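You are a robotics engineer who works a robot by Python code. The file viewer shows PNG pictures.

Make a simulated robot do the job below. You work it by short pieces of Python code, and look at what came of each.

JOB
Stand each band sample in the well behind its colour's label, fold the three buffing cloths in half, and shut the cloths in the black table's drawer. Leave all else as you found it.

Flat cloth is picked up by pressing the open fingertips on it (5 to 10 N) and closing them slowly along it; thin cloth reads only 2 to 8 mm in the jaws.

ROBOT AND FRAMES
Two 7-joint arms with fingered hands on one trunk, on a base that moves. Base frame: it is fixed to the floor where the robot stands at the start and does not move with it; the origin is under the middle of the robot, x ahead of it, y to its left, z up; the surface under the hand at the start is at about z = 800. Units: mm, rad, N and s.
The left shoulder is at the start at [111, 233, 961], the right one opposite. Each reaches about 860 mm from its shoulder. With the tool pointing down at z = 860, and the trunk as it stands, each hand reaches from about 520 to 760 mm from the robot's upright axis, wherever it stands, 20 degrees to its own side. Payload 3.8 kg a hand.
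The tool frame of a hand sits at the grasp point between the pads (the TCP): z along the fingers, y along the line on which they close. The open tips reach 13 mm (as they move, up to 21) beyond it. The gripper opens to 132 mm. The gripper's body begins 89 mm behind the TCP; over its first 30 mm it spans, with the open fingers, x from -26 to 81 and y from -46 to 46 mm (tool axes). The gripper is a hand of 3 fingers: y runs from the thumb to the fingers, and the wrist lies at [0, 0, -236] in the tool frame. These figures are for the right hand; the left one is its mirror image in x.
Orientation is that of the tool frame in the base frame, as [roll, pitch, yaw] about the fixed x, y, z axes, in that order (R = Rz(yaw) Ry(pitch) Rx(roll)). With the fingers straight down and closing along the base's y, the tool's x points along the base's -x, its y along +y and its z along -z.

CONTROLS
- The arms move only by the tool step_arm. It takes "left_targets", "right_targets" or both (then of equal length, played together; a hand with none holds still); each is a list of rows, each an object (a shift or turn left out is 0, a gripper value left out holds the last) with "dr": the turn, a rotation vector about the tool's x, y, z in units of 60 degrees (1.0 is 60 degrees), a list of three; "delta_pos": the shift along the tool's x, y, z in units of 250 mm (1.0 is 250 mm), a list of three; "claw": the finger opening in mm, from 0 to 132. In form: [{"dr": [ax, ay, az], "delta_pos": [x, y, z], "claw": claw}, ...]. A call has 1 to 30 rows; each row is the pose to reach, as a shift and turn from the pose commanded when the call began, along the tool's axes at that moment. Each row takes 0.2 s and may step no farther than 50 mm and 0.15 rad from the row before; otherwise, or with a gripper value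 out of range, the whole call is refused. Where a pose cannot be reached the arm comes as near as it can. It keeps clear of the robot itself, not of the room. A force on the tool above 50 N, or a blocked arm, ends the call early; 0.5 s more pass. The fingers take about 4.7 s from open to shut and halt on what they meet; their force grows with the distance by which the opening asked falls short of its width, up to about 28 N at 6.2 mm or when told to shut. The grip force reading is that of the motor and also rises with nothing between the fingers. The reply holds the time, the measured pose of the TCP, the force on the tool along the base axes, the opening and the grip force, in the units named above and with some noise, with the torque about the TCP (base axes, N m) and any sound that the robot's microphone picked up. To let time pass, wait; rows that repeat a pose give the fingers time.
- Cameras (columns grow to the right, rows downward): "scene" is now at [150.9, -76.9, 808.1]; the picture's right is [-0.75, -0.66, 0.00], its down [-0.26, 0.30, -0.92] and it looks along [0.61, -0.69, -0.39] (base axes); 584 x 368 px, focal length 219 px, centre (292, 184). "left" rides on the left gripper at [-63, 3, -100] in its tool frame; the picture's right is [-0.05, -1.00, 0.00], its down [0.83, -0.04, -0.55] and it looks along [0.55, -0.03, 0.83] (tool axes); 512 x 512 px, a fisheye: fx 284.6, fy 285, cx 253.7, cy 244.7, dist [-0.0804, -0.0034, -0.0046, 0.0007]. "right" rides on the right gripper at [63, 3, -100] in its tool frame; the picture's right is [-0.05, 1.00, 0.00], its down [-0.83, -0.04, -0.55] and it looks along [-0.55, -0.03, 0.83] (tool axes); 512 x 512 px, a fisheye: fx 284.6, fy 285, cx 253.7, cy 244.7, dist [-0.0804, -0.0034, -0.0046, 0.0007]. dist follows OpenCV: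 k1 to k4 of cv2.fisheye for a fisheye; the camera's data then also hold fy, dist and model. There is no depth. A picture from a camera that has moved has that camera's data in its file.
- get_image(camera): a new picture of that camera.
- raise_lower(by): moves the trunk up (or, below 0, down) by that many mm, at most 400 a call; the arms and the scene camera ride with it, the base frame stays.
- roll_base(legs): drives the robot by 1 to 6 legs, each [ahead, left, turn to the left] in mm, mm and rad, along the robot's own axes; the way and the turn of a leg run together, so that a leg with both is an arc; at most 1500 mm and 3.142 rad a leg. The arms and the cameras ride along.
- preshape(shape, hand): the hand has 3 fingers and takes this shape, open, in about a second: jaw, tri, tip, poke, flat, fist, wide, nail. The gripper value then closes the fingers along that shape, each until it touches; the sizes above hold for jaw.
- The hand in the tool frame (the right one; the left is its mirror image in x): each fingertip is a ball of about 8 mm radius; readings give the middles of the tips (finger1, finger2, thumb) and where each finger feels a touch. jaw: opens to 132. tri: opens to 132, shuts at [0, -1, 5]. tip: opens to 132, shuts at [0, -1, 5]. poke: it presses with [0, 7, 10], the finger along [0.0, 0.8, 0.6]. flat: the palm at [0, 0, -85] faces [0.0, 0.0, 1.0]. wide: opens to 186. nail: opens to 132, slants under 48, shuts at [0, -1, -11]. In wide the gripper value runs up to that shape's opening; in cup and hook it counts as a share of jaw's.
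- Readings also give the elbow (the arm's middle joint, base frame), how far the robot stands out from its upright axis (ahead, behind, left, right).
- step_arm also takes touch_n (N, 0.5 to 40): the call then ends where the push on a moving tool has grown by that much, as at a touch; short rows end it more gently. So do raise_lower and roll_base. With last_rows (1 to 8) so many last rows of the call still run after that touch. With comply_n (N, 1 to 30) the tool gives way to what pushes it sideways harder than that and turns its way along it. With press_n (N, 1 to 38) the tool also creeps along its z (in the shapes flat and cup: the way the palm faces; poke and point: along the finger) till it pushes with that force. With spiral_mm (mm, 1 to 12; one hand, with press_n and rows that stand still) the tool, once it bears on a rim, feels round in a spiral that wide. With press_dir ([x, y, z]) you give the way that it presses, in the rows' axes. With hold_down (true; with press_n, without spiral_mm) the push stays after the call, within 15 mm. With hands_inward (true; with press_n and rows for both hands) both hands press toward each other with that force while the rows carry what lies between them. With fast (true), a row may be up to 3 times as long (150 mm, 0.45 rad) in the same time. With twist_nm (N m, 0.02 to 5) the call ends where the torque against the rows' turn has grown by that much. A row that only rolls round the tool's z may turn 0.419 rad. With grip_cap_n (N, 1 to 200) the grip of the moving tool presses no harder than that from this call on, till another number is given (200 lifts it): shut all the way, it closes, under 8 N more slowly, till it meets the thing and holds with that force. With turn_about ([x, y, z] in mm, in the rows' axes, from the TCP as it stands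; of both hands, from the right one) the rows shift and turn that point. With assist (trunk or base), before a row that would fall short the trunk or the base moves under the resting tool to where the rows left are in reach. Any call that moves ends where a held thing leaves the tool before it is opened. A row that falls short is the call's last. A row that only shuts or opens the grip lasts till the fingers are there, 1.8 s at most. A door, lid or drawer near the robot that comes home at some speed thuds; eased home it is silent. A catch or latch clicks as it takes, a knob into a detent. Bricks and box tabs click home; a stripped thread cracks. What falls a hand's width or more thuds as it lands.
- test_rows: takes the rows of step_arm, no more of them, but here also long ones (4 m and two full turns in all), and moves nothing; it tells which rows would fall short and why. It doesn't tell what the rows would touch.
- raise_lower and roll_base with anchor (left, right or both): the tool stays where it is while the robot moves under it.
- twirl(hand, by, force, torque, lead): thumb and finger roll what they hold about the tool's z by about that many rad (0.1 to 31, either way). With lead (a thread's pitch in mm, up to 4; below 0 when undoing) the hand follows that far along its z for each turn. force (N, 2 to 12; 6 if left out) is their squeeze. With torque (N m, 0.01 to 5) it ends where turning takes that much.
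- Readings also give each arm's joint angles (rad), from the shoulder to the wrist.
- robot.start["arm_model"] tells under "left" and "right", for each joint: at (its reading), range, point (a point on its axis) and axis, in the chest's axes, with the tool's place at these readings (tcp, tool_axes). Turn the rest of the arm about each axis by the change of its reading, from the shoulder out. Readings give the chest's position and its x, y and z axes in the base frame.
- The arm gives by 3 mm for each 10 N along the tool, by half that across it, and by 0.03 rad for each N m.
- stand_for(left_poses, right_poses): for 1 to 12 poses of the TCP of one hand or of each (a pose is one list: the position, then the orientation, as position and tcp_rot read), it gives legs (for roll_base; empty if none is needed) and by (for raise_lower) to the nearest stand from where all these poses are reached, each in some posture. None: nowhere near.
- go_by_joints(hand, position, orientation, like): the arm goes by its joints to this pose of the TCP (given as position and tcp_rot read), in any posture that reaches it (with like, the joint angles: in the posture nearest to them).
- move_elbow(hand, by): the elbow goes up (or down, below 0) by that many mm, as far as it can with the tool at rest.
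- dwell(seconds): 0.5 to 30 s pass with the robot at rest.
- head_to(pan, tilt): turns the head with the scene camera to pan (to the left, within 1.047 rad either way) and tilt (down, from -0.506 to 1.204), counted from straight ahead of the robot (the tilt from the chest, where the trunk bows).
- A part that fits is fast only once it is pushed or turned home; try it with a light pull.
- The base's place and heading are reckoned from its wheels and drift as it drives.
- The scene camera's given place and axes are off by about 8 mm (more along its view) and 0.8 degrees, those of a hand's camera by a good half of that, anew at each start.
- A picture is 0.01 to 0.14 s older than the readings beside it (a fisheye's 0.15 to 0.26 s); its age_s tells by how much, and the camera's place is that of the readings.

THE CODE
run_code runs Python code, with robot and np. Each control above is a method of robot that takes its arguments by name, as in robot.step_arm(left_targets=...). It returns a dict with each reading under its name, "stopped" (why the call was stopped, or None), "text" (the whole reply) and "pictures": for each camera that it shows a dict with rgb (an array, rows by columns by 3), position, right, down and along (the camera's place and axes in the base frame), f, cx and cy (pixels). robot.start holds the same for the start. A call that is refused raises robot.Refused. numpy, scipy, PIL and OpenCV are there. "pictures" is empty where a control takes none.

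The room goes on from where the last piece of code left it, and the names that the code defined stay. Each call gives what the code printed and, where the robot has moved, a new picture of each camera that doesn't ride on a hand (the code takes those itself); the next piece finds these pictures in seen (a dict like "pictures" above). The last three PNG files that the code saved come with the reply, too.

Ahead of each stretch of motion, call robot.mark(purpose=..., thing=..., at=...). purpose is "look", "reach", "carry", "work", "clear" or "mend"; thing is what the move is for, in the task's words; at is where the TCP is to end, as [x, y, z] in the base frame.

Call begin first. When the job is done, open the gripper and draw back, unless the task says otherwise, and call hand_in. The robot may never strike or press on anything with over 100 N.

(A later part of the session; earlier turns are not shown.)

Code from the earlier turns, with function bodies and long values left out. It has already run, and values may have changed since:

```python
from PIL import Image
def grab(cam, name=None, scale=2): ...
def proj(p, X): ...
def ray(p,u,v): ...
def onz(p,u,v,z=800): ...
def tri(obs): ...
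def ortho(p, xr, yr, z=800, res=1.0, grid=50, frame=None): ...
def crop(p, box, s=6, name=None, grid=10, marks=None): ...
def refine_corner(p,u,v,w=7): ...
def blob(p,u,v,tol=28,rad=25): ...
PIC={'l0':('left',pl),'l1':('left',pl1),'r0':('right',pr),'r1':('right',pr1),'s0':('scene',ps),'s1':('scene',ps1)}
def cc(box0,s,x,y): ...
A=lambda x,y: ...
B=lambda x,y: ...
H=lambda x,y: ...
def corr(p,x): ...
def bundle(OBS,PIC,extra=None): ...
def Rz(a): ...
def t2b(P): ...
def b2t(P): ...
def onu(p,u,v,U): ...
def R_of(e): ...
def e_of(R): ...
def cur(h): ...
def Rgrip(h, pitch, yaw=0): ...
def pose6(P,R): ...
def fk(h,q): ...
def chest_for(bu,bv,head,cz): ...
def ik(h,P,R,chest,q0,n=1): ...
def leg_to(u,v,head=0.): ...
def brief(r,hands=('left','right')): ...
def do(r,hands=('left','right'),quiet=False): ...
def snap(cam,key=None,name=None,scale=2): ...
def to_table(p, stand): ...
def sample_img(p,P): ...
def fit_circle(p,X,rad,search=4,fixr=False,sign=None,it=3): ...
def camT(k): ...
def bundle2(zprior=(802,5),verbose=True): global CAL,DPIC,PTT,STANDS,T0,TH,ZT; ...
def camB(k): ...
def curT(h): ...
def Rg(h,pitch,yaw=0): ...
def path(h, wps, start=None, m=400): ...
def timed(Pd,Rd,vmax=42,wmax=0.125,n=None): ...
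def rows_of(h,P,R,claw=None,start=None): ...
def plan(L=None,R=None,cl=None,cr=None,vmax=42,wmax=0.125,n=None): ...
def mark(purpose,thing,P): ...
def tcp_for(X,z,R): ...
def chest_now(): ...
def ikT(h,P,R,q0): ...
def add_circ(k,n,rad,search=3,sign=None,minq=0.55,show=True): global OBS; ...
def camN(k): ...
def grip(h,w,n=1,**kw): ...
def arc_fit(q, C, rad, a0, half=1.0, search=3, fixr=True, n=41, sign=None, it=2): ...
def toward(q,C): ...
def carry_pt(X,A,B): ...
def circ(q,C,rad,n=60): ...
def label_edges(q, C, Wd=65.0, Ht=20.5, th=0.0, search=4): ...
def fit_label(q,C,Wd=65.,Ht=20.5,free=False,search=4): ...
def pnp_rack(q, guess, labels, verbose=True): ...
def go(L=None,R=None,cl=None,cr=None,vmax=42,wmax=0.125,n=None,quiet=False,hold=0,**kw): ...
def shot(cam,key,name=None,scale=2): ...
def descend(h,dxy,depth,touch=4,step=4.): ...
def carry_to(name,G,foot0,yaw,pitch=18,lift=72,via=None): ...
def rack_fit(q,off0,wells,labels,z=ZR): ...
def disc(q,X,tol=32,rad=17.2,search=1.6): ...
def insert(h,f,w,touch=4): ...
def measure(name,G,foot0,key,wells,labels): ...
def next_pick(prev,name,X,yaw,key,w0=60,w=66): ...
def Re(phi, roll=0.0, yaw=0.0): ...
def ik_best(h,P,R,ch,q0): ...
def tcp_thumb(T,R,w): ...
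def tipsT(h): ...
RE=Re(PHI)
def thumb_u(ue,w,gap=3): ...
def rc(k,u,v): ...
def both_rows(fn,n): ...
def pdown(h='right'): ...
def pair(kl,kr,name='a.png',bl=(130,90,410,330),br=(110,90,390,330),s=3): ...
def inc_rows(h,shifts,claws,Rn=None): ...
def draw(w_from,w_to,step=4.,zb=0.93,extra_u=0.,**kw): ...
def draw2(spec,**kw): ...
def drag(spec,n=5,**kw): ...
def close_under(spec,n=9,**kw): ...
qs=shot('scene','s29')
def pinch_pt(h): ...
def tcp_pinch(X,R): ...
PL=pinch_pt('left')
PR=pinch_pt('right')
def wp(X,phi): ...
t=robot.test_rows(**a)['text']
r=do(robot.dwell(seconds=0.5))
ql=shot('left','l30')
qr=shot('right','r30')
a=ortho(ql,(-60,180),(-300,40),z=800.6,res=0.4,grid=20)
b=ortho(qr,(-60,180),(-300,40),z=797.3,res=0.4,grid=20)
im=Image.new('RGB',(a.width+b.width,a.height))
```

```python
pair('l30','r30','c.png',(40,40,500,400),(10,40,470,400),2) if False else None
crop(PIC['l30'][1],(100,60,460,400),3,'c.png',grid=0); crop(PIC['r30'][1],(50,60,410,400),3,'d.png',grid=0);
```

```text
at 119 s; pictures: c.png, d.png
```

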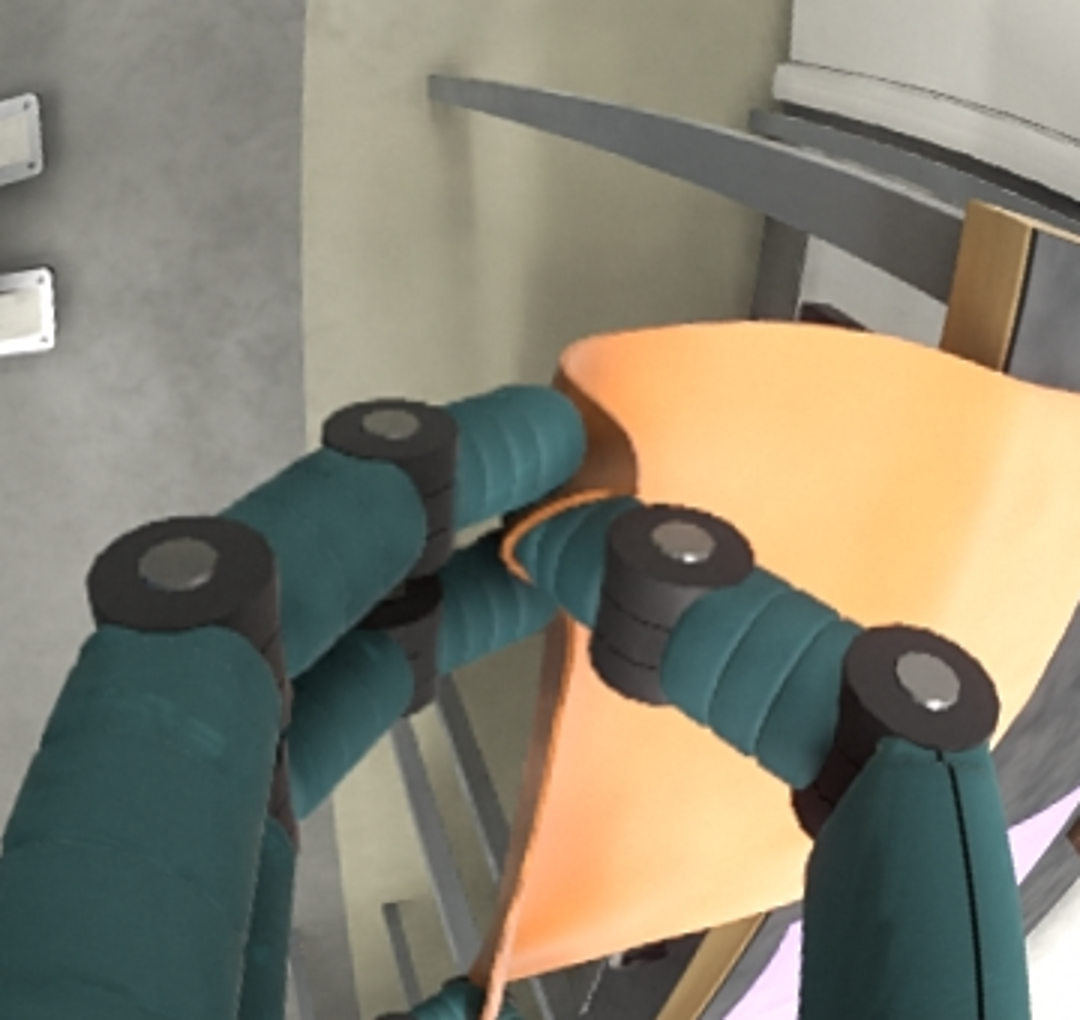

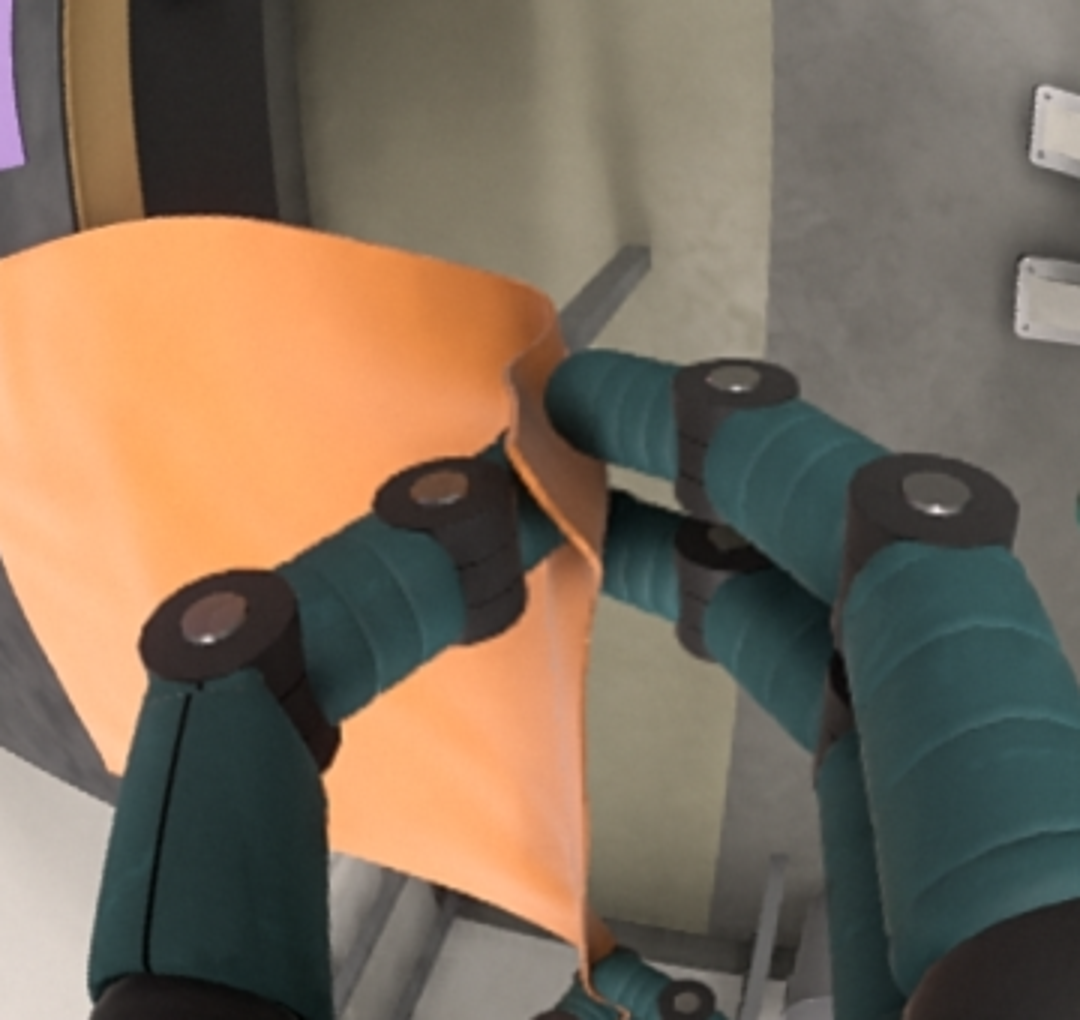

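```python
PL=pinch_pt('left'); PR=pinch_pt('right'); print(PL,PR)
arc=[(-112,72,15,.1),(-65,106,10,.3),(-10,112,2,.55),(34,84,-8,.8),(56,48,-14,.95),(62,26,-15,1)]
def arc_wps(P,z0,du,dv,arc=arc): return [wp([u+du*f,P[1]+dv*f,z0+z],phi) for u,z,phi,f in arc]
a=plan(L=arc_wps(PL,800.6,3,-20.5),R=arc_wps(PR,797.3,-4,-15.5),vmax=20,cl=0,cr=0)
t=robot.test_rows(**a)['text']; print(len(a['left_targets']),t); assert t.startswith('every')
do(robot.step_arm(**a),quiet=True); r=do(robot.dwell(seconds=0.5))
ql=shot('left','l31'); qr=shot('right','r31')
crop(PIC['l31'][1],(80,60,440,400),3,'c.png',grid=0); crop(PIC['r31'][1],(70,60,430,400),3,'d.png',grid=0);
```

```text
[-138.393  -45.713  829.671] [-133.169 -224.168  826.856]
17 every row is in reach
left fingertips at the last pose, as now bent (base frame): [[375.0, -88.0, 826.0], [369.0, -111.0, 827.0], [378.0, -101.0, 827.0]]
right fingertips at the last pose, as now bent (base frame): [[313.0, -277.0, 825.0], [320.0, -254.0, 825.0], [325.0, -268.0, 823.0]]
t 123.3 stopped: None
  left T [ 62.3 -65.5 830.6] rot [ 2.883 -0.007 -1.846] F [0.4, -0.4, 0.3] M [0.05, 0.04, -0.02] w 0.0 gf 27.8 q [ 1.82  0.58 -1.15  1.03 -1.53  1.76  0.84] el [-100.  135. 1057.]
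  right T [  56.3 -241.   828.1] rot [ 2.88  -0.002 -1.845] F [0.0, 0.1, -0.2] M [0.0, -0.03, 0.01] w 0.0 gf 28.5 q [ 1.77  0.67 -1.13  1.13 -1.54  1.78  0.84] el [-108. -438. 1053.]
at 123 s; pictures: scene, c.png, d.png
```

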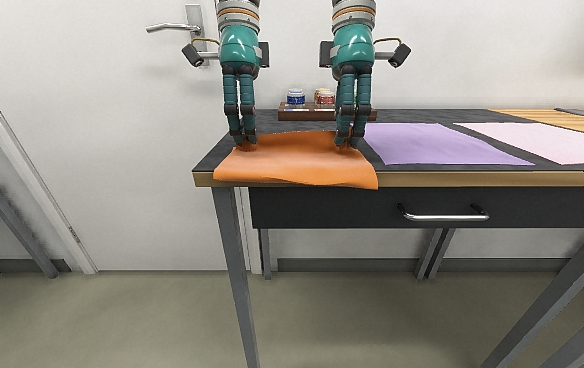

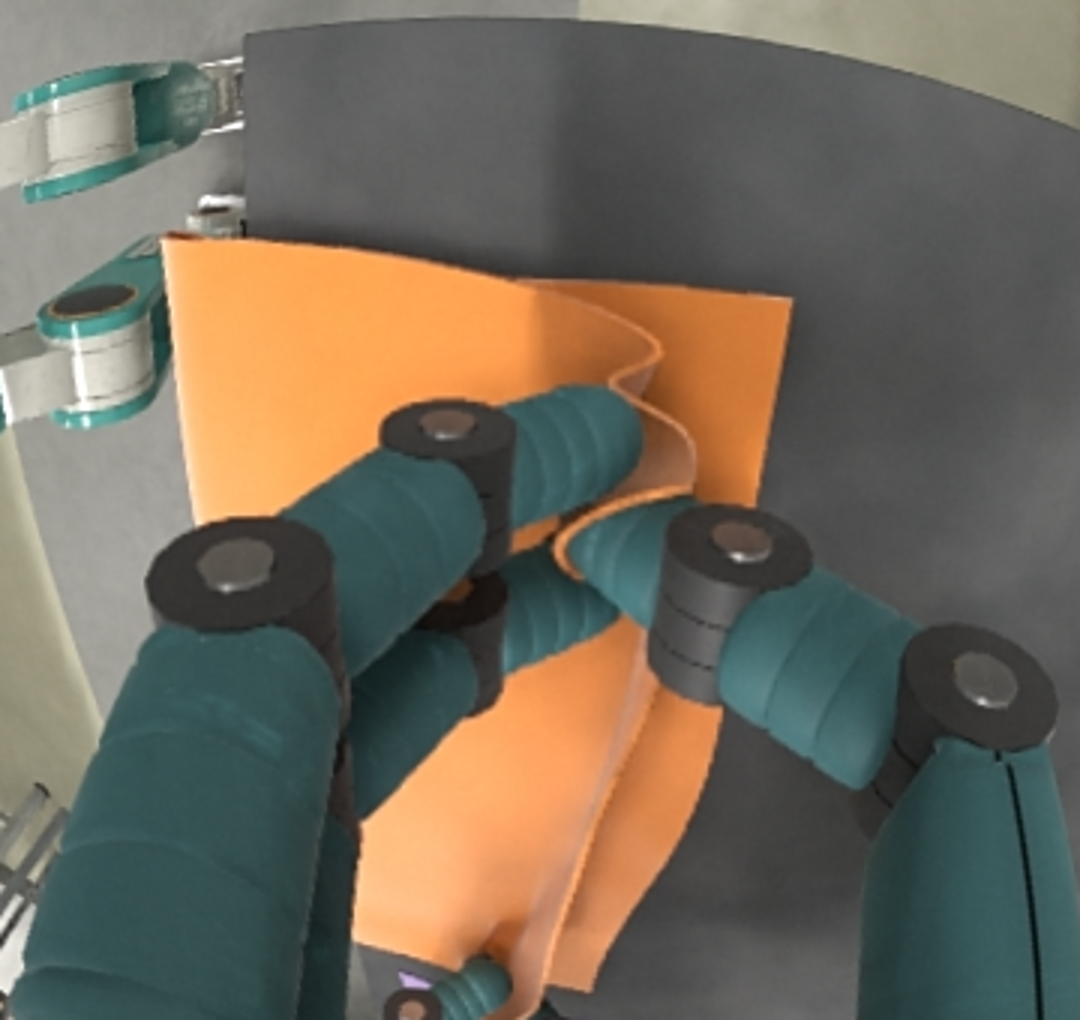

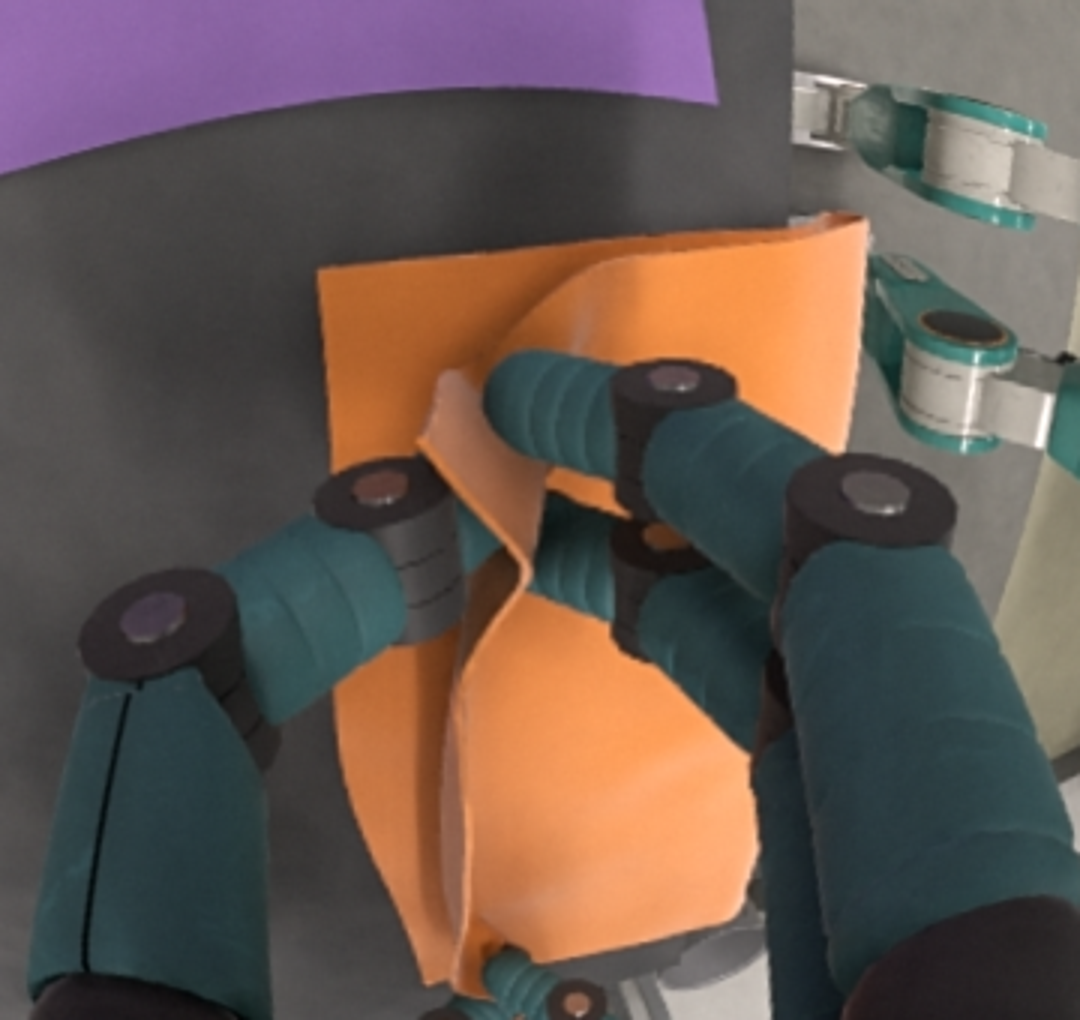

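```python
def orth2(ql,qr,ur,vl,vr,zl=800.6,zr=797.3,res=0.4,name='b.png'):
    a=ortho(ql,ur,vl,z=zl,res=res,grid=20); b=ortho(qr,ur,vr,z=zr,res=res,grid=20)
    im=Image.new('RGB',(a.width+b.width,a.height)); im.paste(a,(0,0)); im.paste(b,(a.width,0)); im.save(name)
orth2(ql,qr,(-60,140),(-280,20),(-310,-10)); print(pinch_pt('left'),pinch_pt('right'))
```

```text
[ 65.13  -65.572 825.71 ] [  59.13  -241.003  823.202]
at 123 s; pictures: b.png
```

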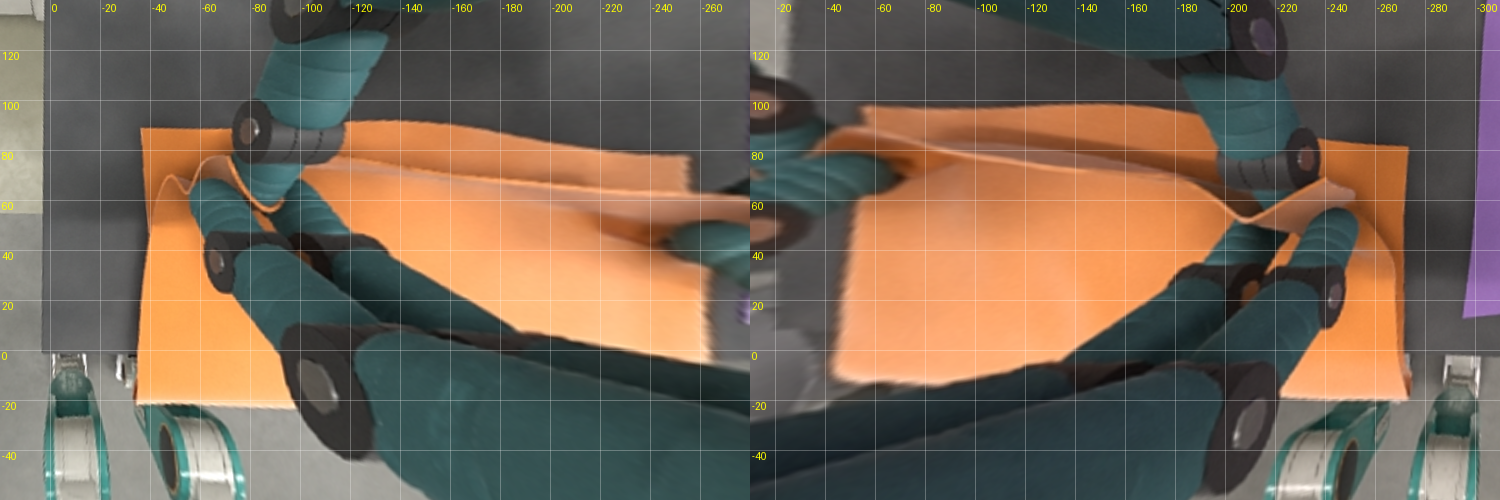

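```python
R1=Re(-18)
go(L=[wp([70,-65.5,812.5],-18)],R=[wp([58,-243,809.5],-18)],vmax=8,cl=0,cr=0,quiet=True)
sh=[[0,0,-1],[0,0,-2],[0,0,-2],[3,0,-2],[7,0,-2],[11,0,-2],[15,0,-2],[18,0,-2]]
r=do(robot.step_arm(left_targets=inc_rows('left',sh,[0]*8),right_targets=inc_rows('right',sh,[0]*8),press_n=4,press_dir=pdown()))
do(robot.dwell(seconds=0.5),quiet=True); print(tipsT('left'),tipsT('right'))
ql=shot('left','l32'); qr=shot('right','r32'); orth2(ql,qr,(-60,140),(-280,20),(-310,-10))
crop(PIC['l32'][1],(80,60,440,400),3,'c.png',grid=0); crop(PIC['r32'][1],(70,60,430,400),3,'d.png',grid=0);
```

```text
t 126.7 stopped: None
  left T [ 84.6 -66.2 818.5] rot [ 2.826  0.005 -1.841] F [-1.7, -0.4, 4.0] M [0.06, 0.08, -0.06] w 0.0 gf 28.3 q [ 1.87  0.44 -1.18  0.67 -1.53  1.79  0.65] el [ -98.   84. 1058.]
  right T [  71.5 -242.3  814.6] rot [ 2.827  0.002 -1.843] F [-2.6, 0.9, 3.3] M [0.07, 0.01, 0.0] w 0.0 gf 28.3 q [ 1.79  0.58 -1.15  0.9  -1.54  1.79  0.7 ] el [-104. -408. 1049.]
  >> left joints allow a turn about the tool's z of: [3.665, -2.269]
  >> right joints allow a turn about the tool's z of: [2.269, -3.665]
[[ 85.518 -54.113 814.296]
 [ 86.076 -77.818 815.257]
 [ 91.617 -66.016 814.559]] [[  68.328 -254.386  811.572]
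 [  70.393 -230.286  811.165]
 [  75.976 -242.082  808.915]]
at 128 s; pictures: scene, b.png, c.png, d.png
```

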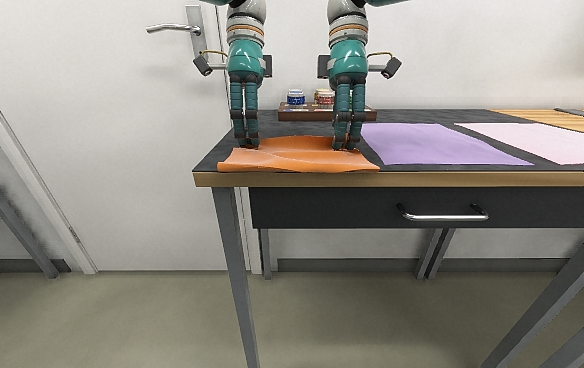

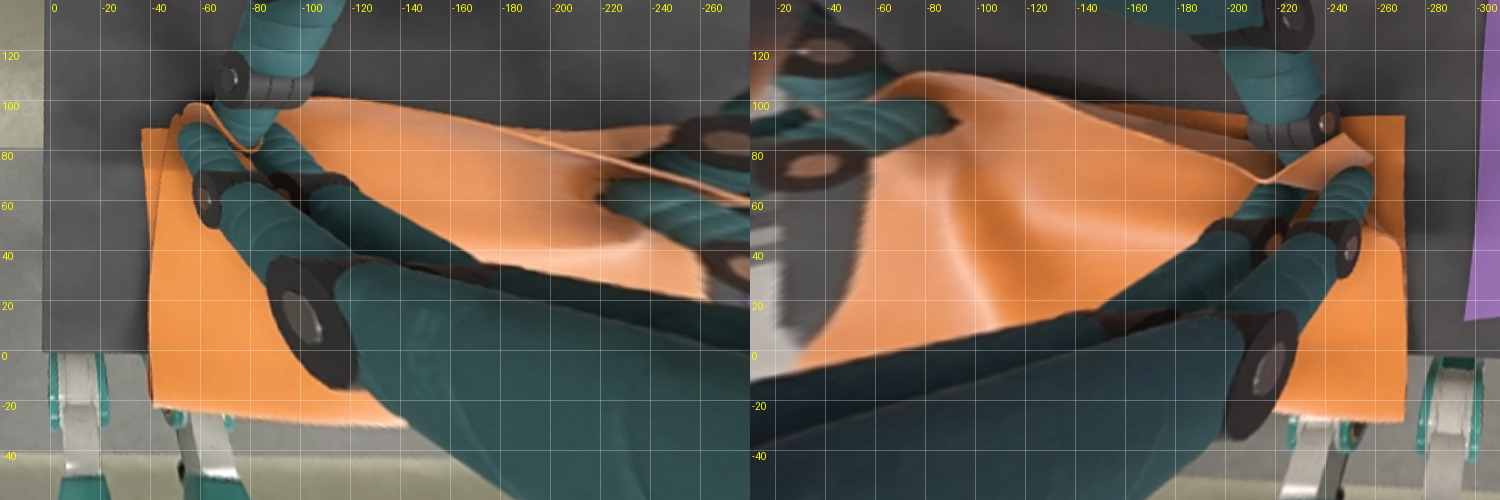

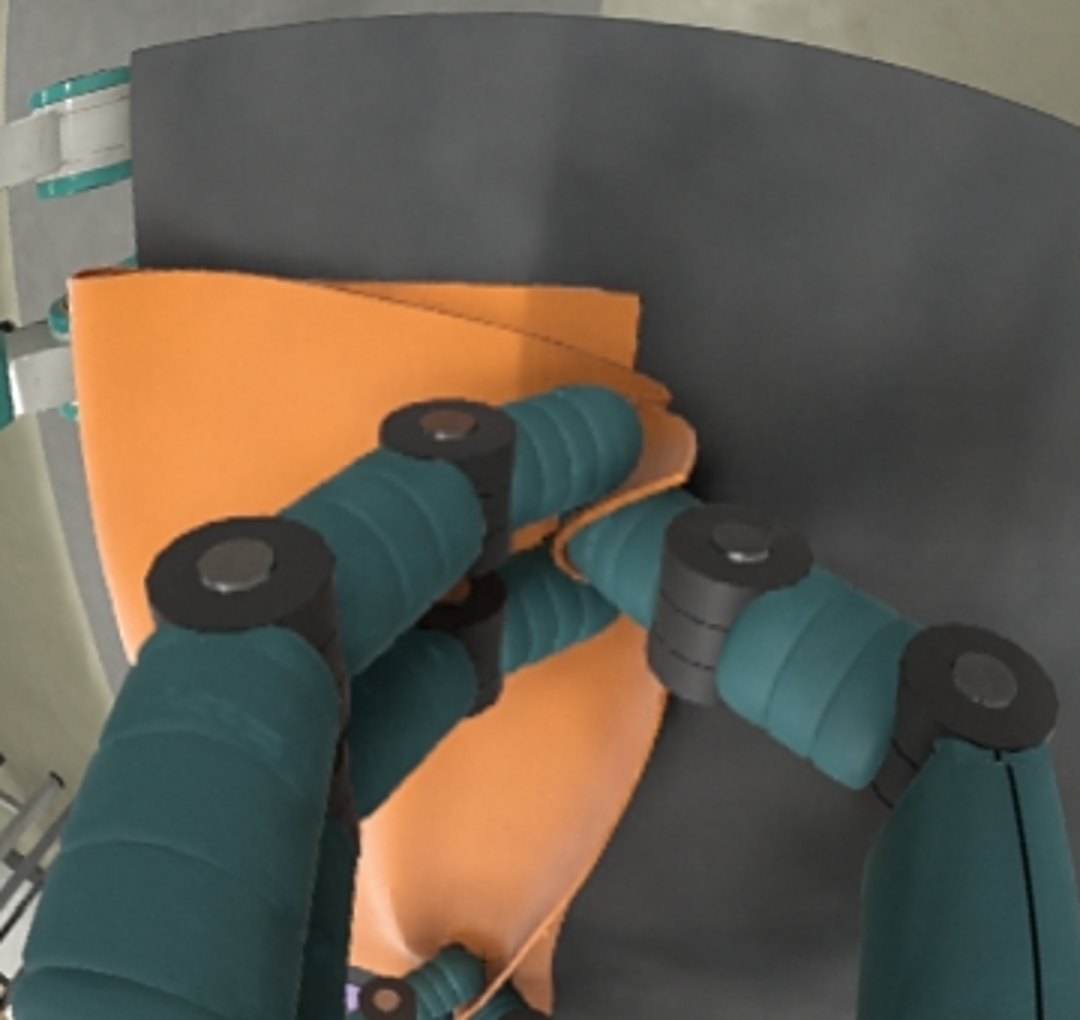

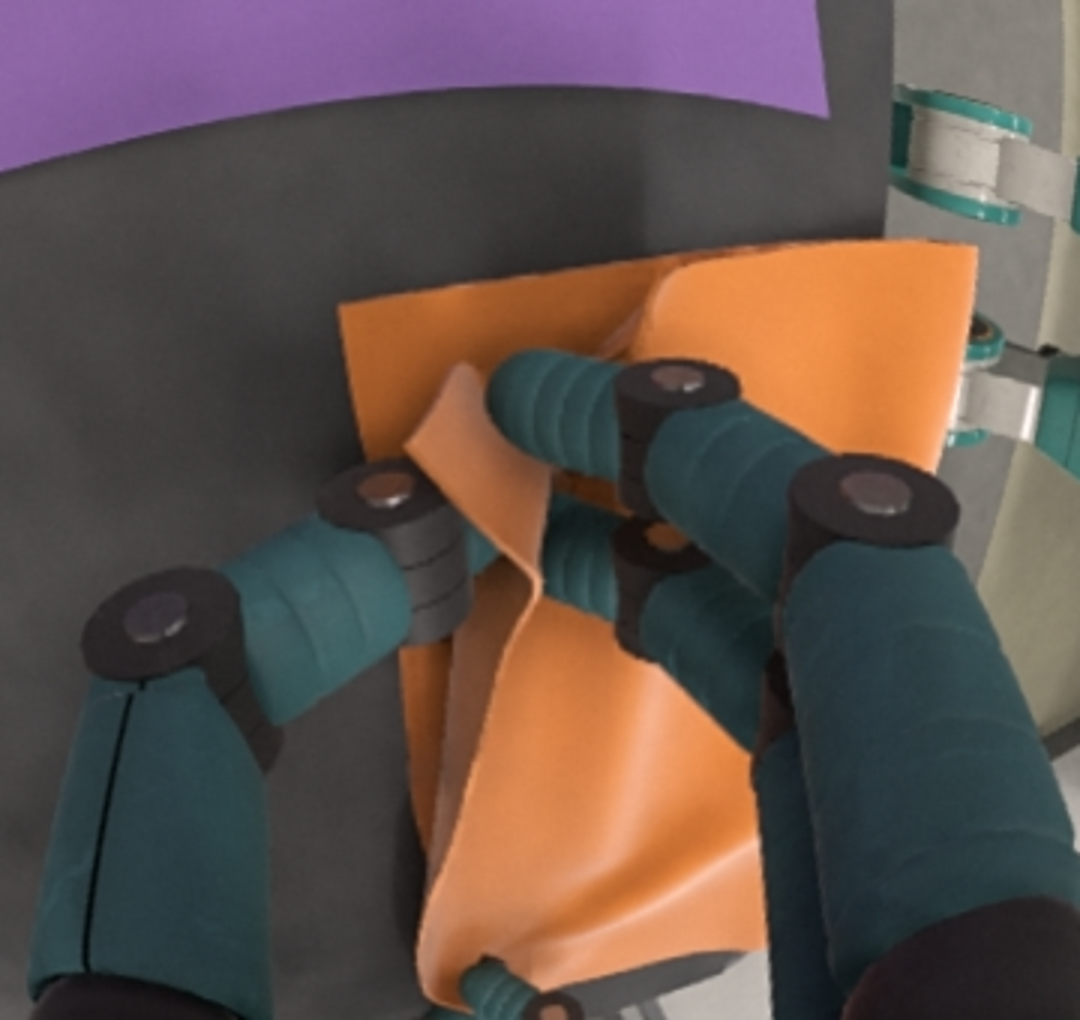

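```python
go(L=[wp([84,-65.5,823],-18),wp([69,-64,825],-18)],R=[wp([72,-243,818],-18),wp([65,-243,822],-18)],vmax=8,cl=0,cr=0,quiet=True)
mark("clear","orange buffing cloth",[40,-243,890])
def let_go(w=56,up=62,back=-10):
    n=10; ws=np.linspace(0,w,n+1)[1:]; zs=np.array([0,0,1,3,7,13,22,34,48,up]); us=np.array([1,2,3,4,5,5,4,1,-4,back])
    sh=[[u,0,z] for u,z in zip(us,zs)]
    return do(robot.step_arm(left_targets=inc_rows('left',sh,ws),right_targets=inc_rows('right',sh,ws)))
let_go(); do(robot.dwell(seconds=0.5),quiet=True)
ql=shot('left','l33'); qr=shot('right','r33'); orth2(ql,qr,(-60,140),(-280,20),(-310,-10))
crop(PIC['l33'][1],(80,60,440,400),3,'c.png',grid=0); crop(PIC['r33'][1],(70,60,430,400),3,'d.png',grid=0);
```

```text
t 134.6 stopped: None
  left T [ 57.1 -63.3 890.1] rot [ 2.826 -0.002 -1.841] F [0.5, -0.7, 0.2] M [0.11, 0.06, -0.05] w 55.4 gf 0.1 q [ 1.95  0.61 -1.22  0.99 -1.37  1.84  0.84] el [ -98.  130. 1099.]
  right T [  53.8 -244.   887.2] rot [ 2.831 -0.006 -1.846] F [-0.3, -0.1, -0.6] M [0.02, -0.03, 0.0] w 55.1 gf 0.0 q [ 1.92  0.7  -1.24  1.08 -1.35  1.83  0.83] el [-104. -434. 1100.]
  >> left joints allow a turn about the tool's z of: [3.84, -2.094]
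  >> right joints allow a turn about the tool's z of: [2.269, -3.84]
at 135 s; pictures: scene, b.png, c.png, d.png
```

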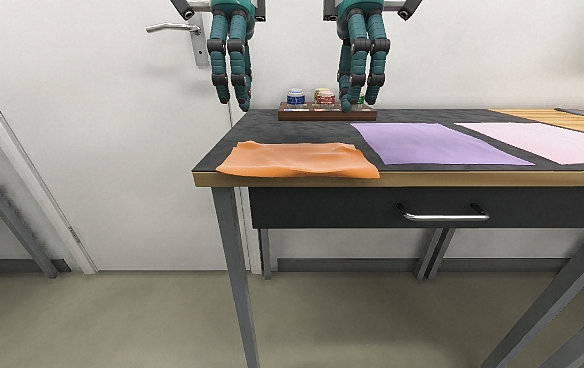

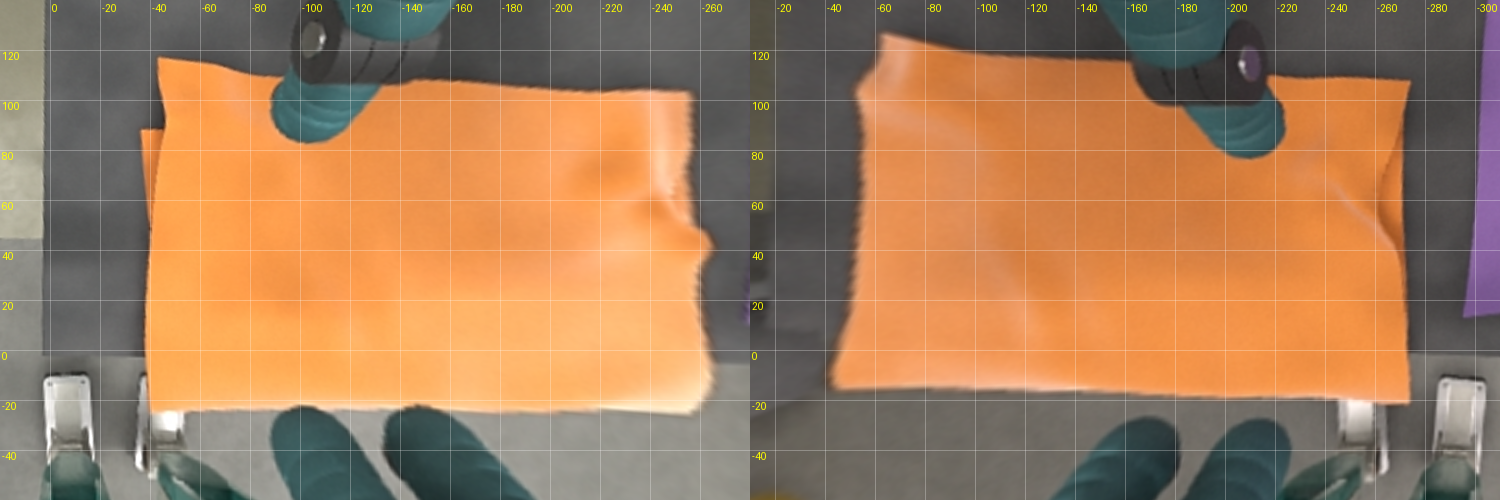

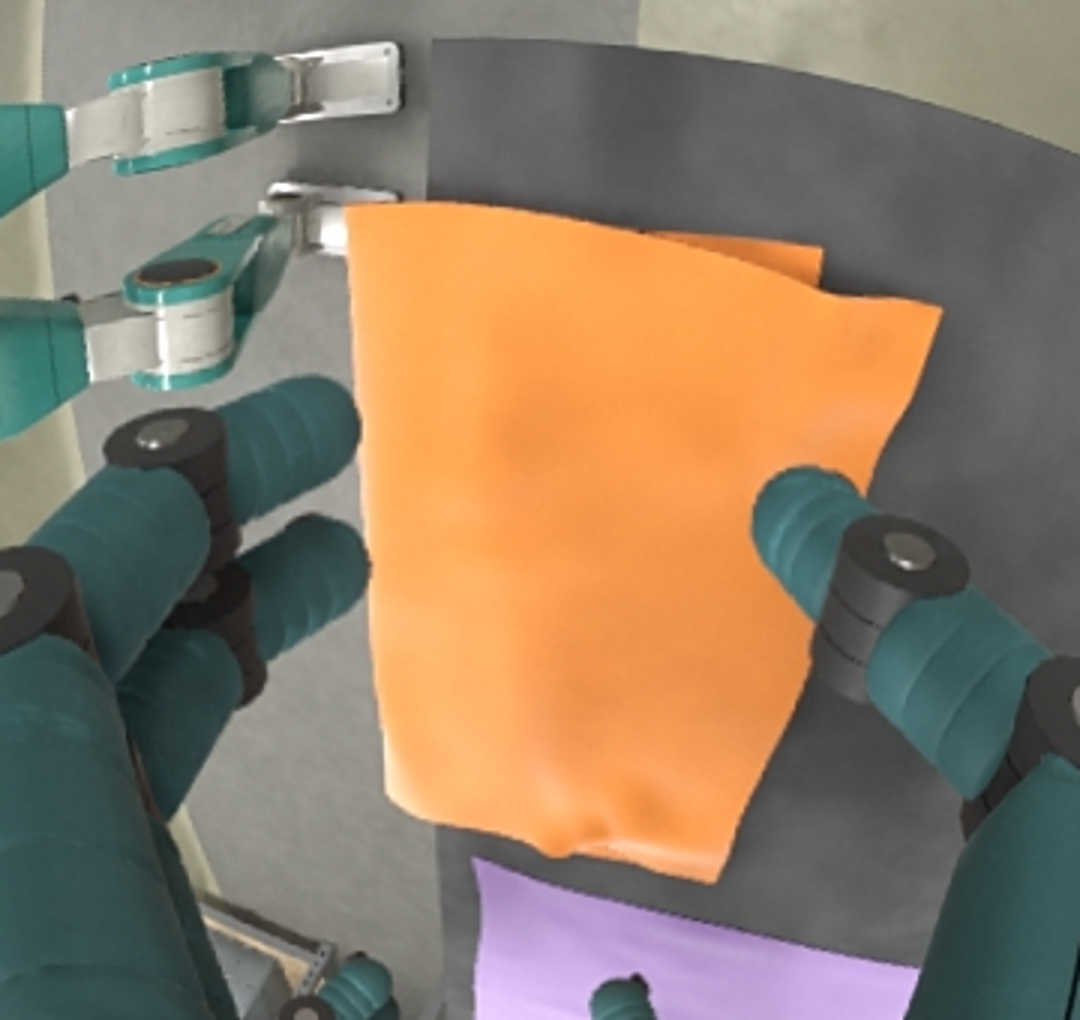

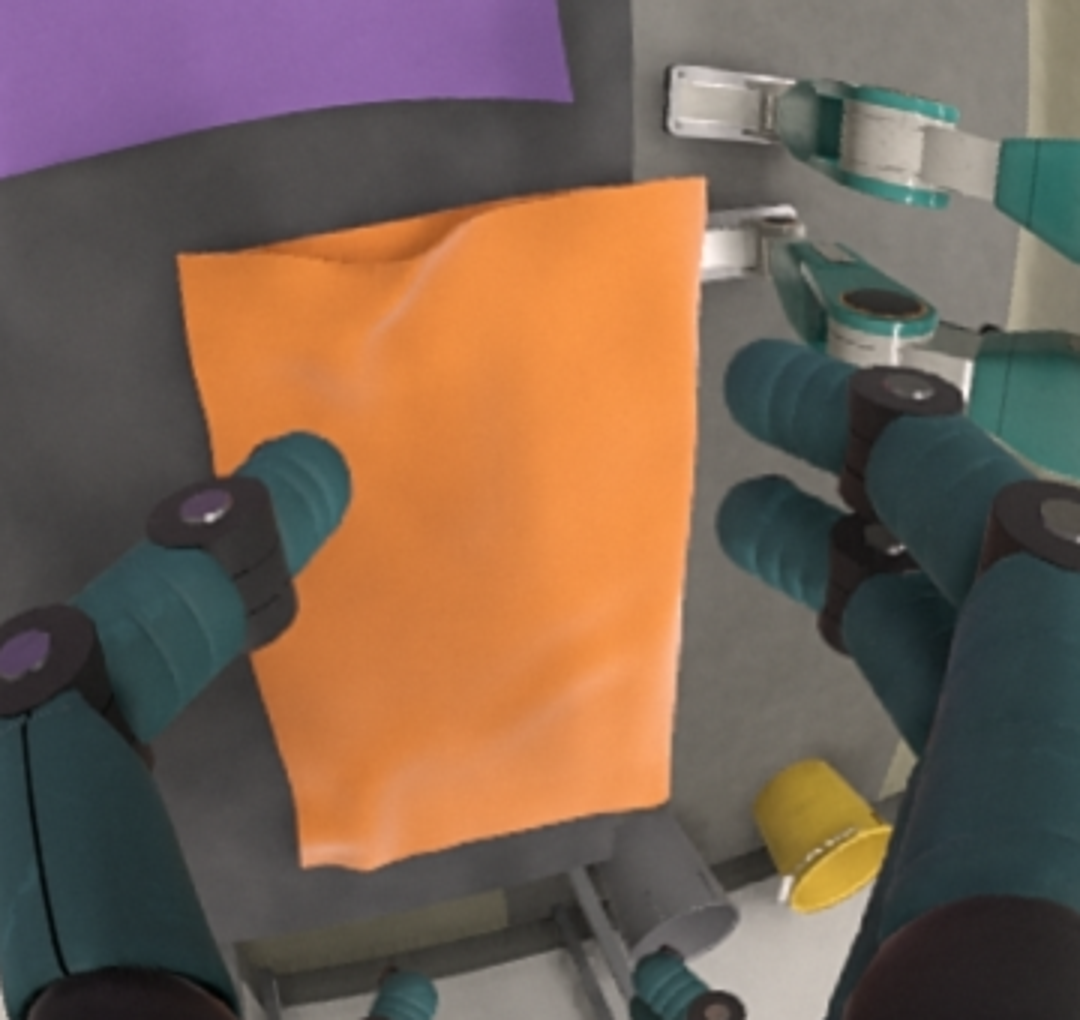

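```python
def tcp_fing(F,R,w): return np.array(F,float)-R@np.array([0,(w/2+8),5.])
R8=Re(8); mark("mend","orange buffing cloth",tcp_fing([36,-236,808],R8,55))
go(L=[(tcp_fing([50,-68,835],R8,55),R8),(tcp_fing([50,-68,817],R8,55),R8)],R=[(tcp_fing([48,-238,832],R8,55),R8),(tcp_fing([48,-238,814],R8,55),R8)],vmax=25,cl=55,cr=55,quiet=True)
def stroke(dl,dr,n=5,f=3,w=55):
    a={}
    for h,d in (('left',dl),('right',dr)):
        sh=[[0,0,-2],[0,0,-4],[0,0,-4],[0,0,-4]]+[[-d*(i+1)/n,0,-4] for i in range(n)]; a[h+'_targets']=inc_rows(h,sh,[w]*len(sh))
    return do(robot.step_arm(**a,press_n=f,press_dir=pdown()))
stroke(22,13); do(robot.dwell(seconds=0.5),quiet=True); print(tipsT('left'),tipsT('right'))
ql=shot('left','l34'); qr=shot('right','r34'); orth2(ql,qr,(-60,140),(-280,20),(-310,-10))
crop(PIC['l34'][1],(80,60,440,400),3,'c.png',grid=0); crop(PIC['r34'][1],(70,60,430,400),3,'d.png',grid=0);
```

```text
t 139.1 stopped: None
  left T [ 63.1 -68.2 821.6] rot [-3.002  0.005 -1.841] F [2.2, 0.1, 3.8] M [0.05, 0.19, -0.05] w 54.7 gf 0.2 q [ 1.83  0.78 -1.3   1.56 -1.75  1.46  1.19] el [-110.  194. 1076.]
  right T [  69.2 -237.   819. ] rot [-3.004 -0.002 -1.836] F [1.3, -0.4, 4.4] M [-0.04, 0.03, 0.02] w 53.6 gf 0.2 q [ 1.8   0.86 -1.3   1.58 -1.74  1.44  1.12] el [-121. -489. 1077.]
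  >> left joints allow a turn about the tool's z of: [4.189, -1.745]
  >> right joints allow a turn about the tool's z of: [1.92, -4.014]
[[ 27.236 -56.04  811.76 ]
 [ 28.082 -80.335 810.942]
 [100.079 -67.664 822.391]] [[  34.223 -249.258  808.934]
 [  35.364 -225.248  809.673]
 [ 106.698 -237.244  820.069]]
at 140 s; pictures: scene, b.png, c.png, d.png
```

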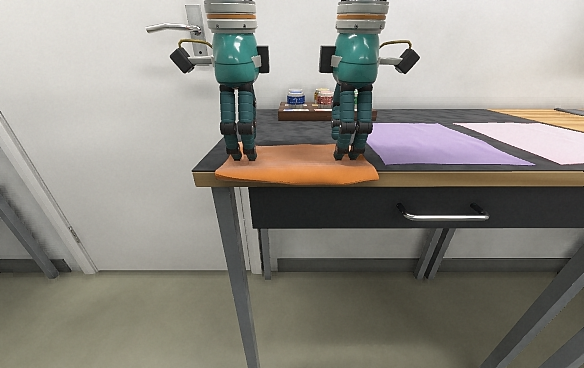

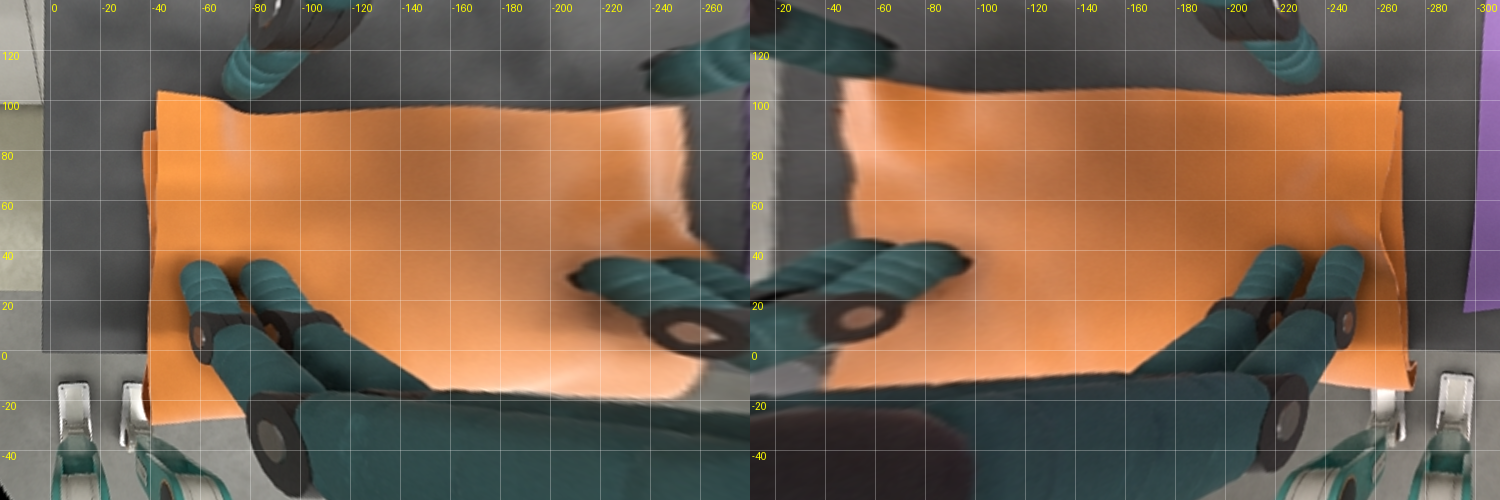

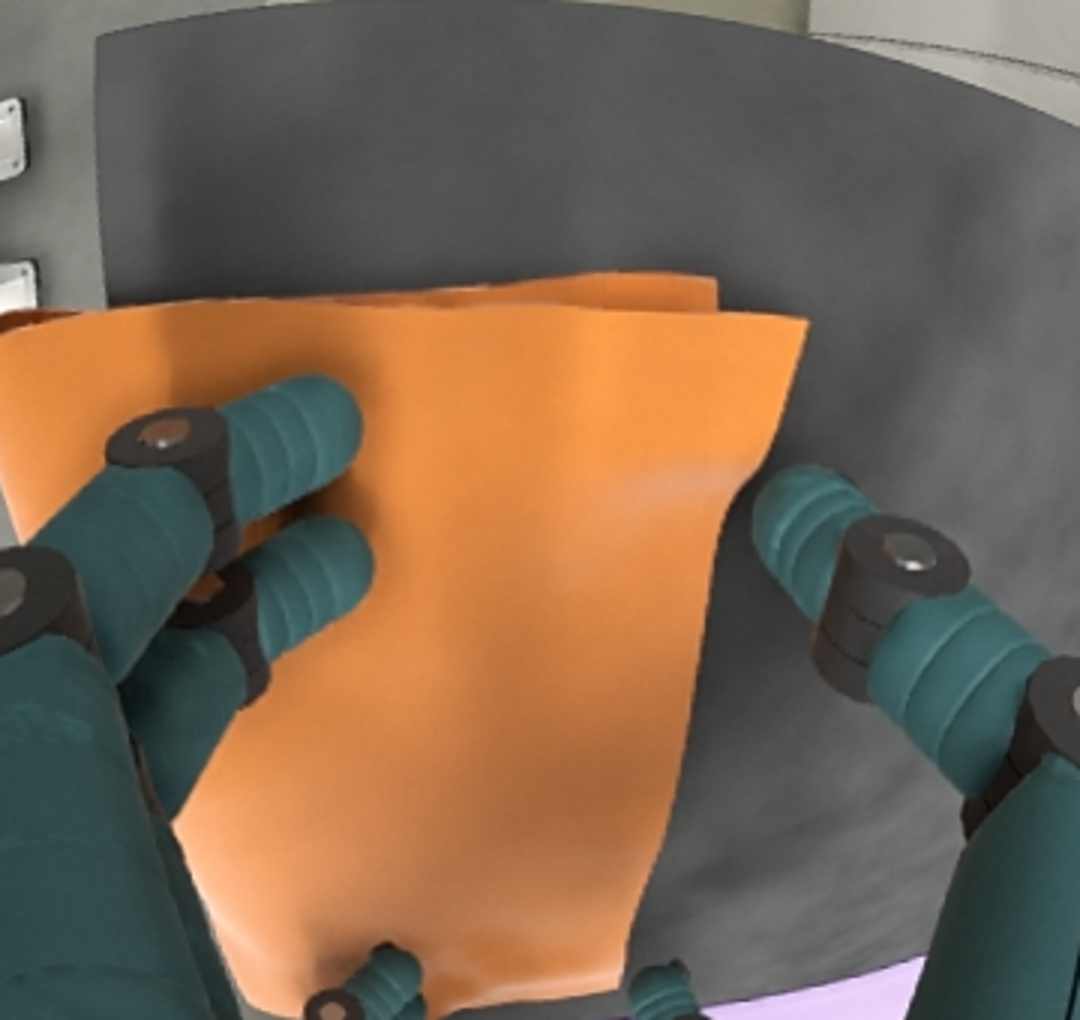

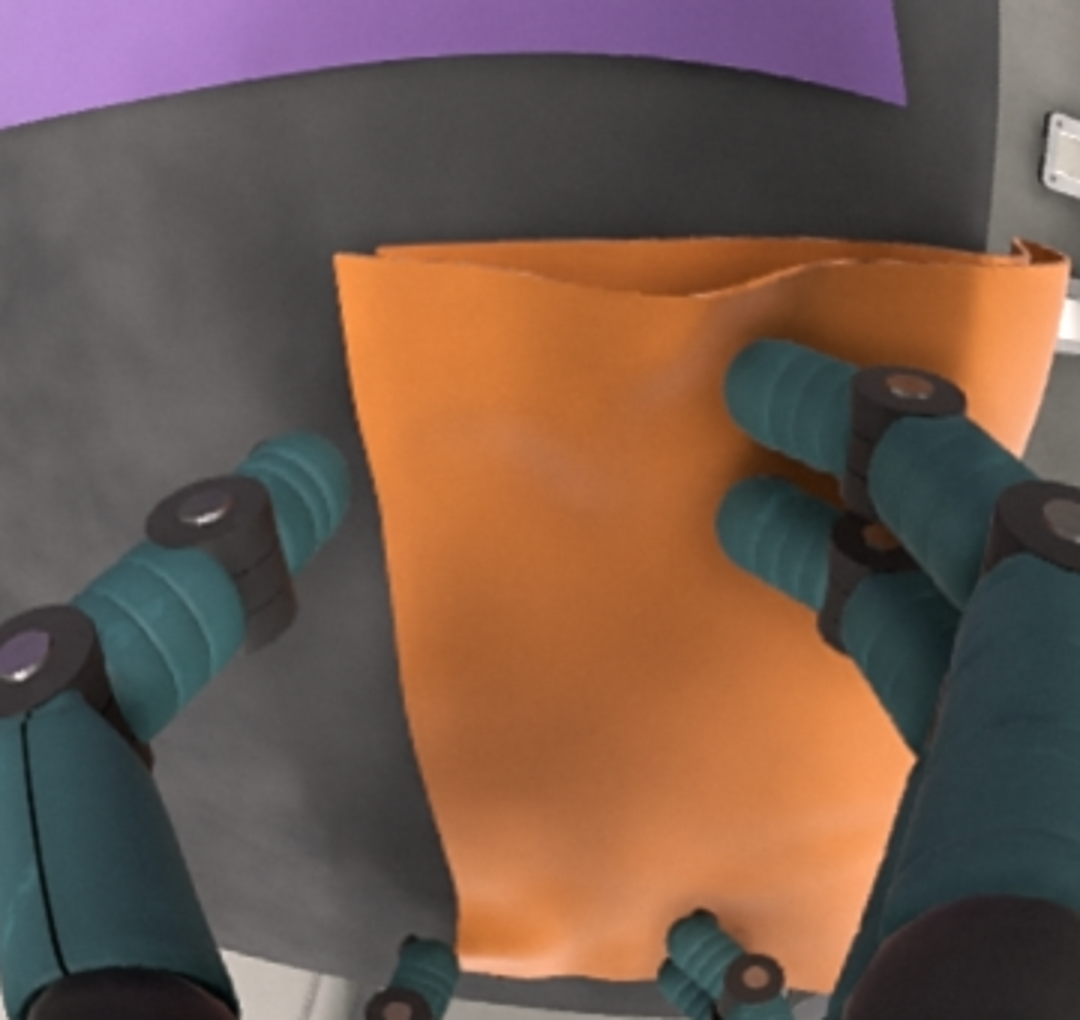

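```python
PL,_=curT('left'); PR,_=curT('right')
mark("clear","orange buffing cloth",[-15,-229,885])
go(L=[(PL+[0,0,22],R8),([-18,-43,885],RE)],R=[(PR+[0,0,22],R8),([-15,-229,883],RE)],cl=60,cr=60,vmax=32,quiet=True)
shot('scene','s35'); crop(PIC['s35'][1],(180,110,420,210),5,'c.png',grid=0)
mark("reach","purple buffing cloth",[12,-492,795])
do(robot.roll_base(legs=[leg_to(-505,-133.8-264)]),quiet=True); r=do(robot.dwell(seconds=0.5))
print(b2t([*r['robot x, y, heading'][:2],0]),r['robot x, y, heading'])
ql=shot('left','l40'); qr=shot('right','r40'); orth2(ql,qr,(-60,300),(-560,-220),(-590,-250),res=0.45)
```

```text
t 145.6 stopped: None
  left T [ -21.9 -307.3  884.1] rot [-2.447 -0.007 -1.848] F [0.6, 1.0, 0.2] M [-0.1, 0.14, -0.14] w 60.1 gf 0.1 q [ 1.85  1.   -1.37  2.37 -2.31  1.62  1.81] el [-136.  -11. 1100.]
  right T [ -18.6 -493.4  881.4] rot [-2.443  0.    -1.848] F [-1.1, 0.4, 0.1] M [-0.04, -0.13, -0.01] w 60.1 gf 0.0 q [ 1.84  1.   -1.37  2.36 -2.32  1.62  1.8 ] el [-142. -789. 1097.]
[-509.15  -396.714    0.   ] [-267.9, -264.6, -0.281]
at 146 s; pictures: scene, c.png, b.png
```

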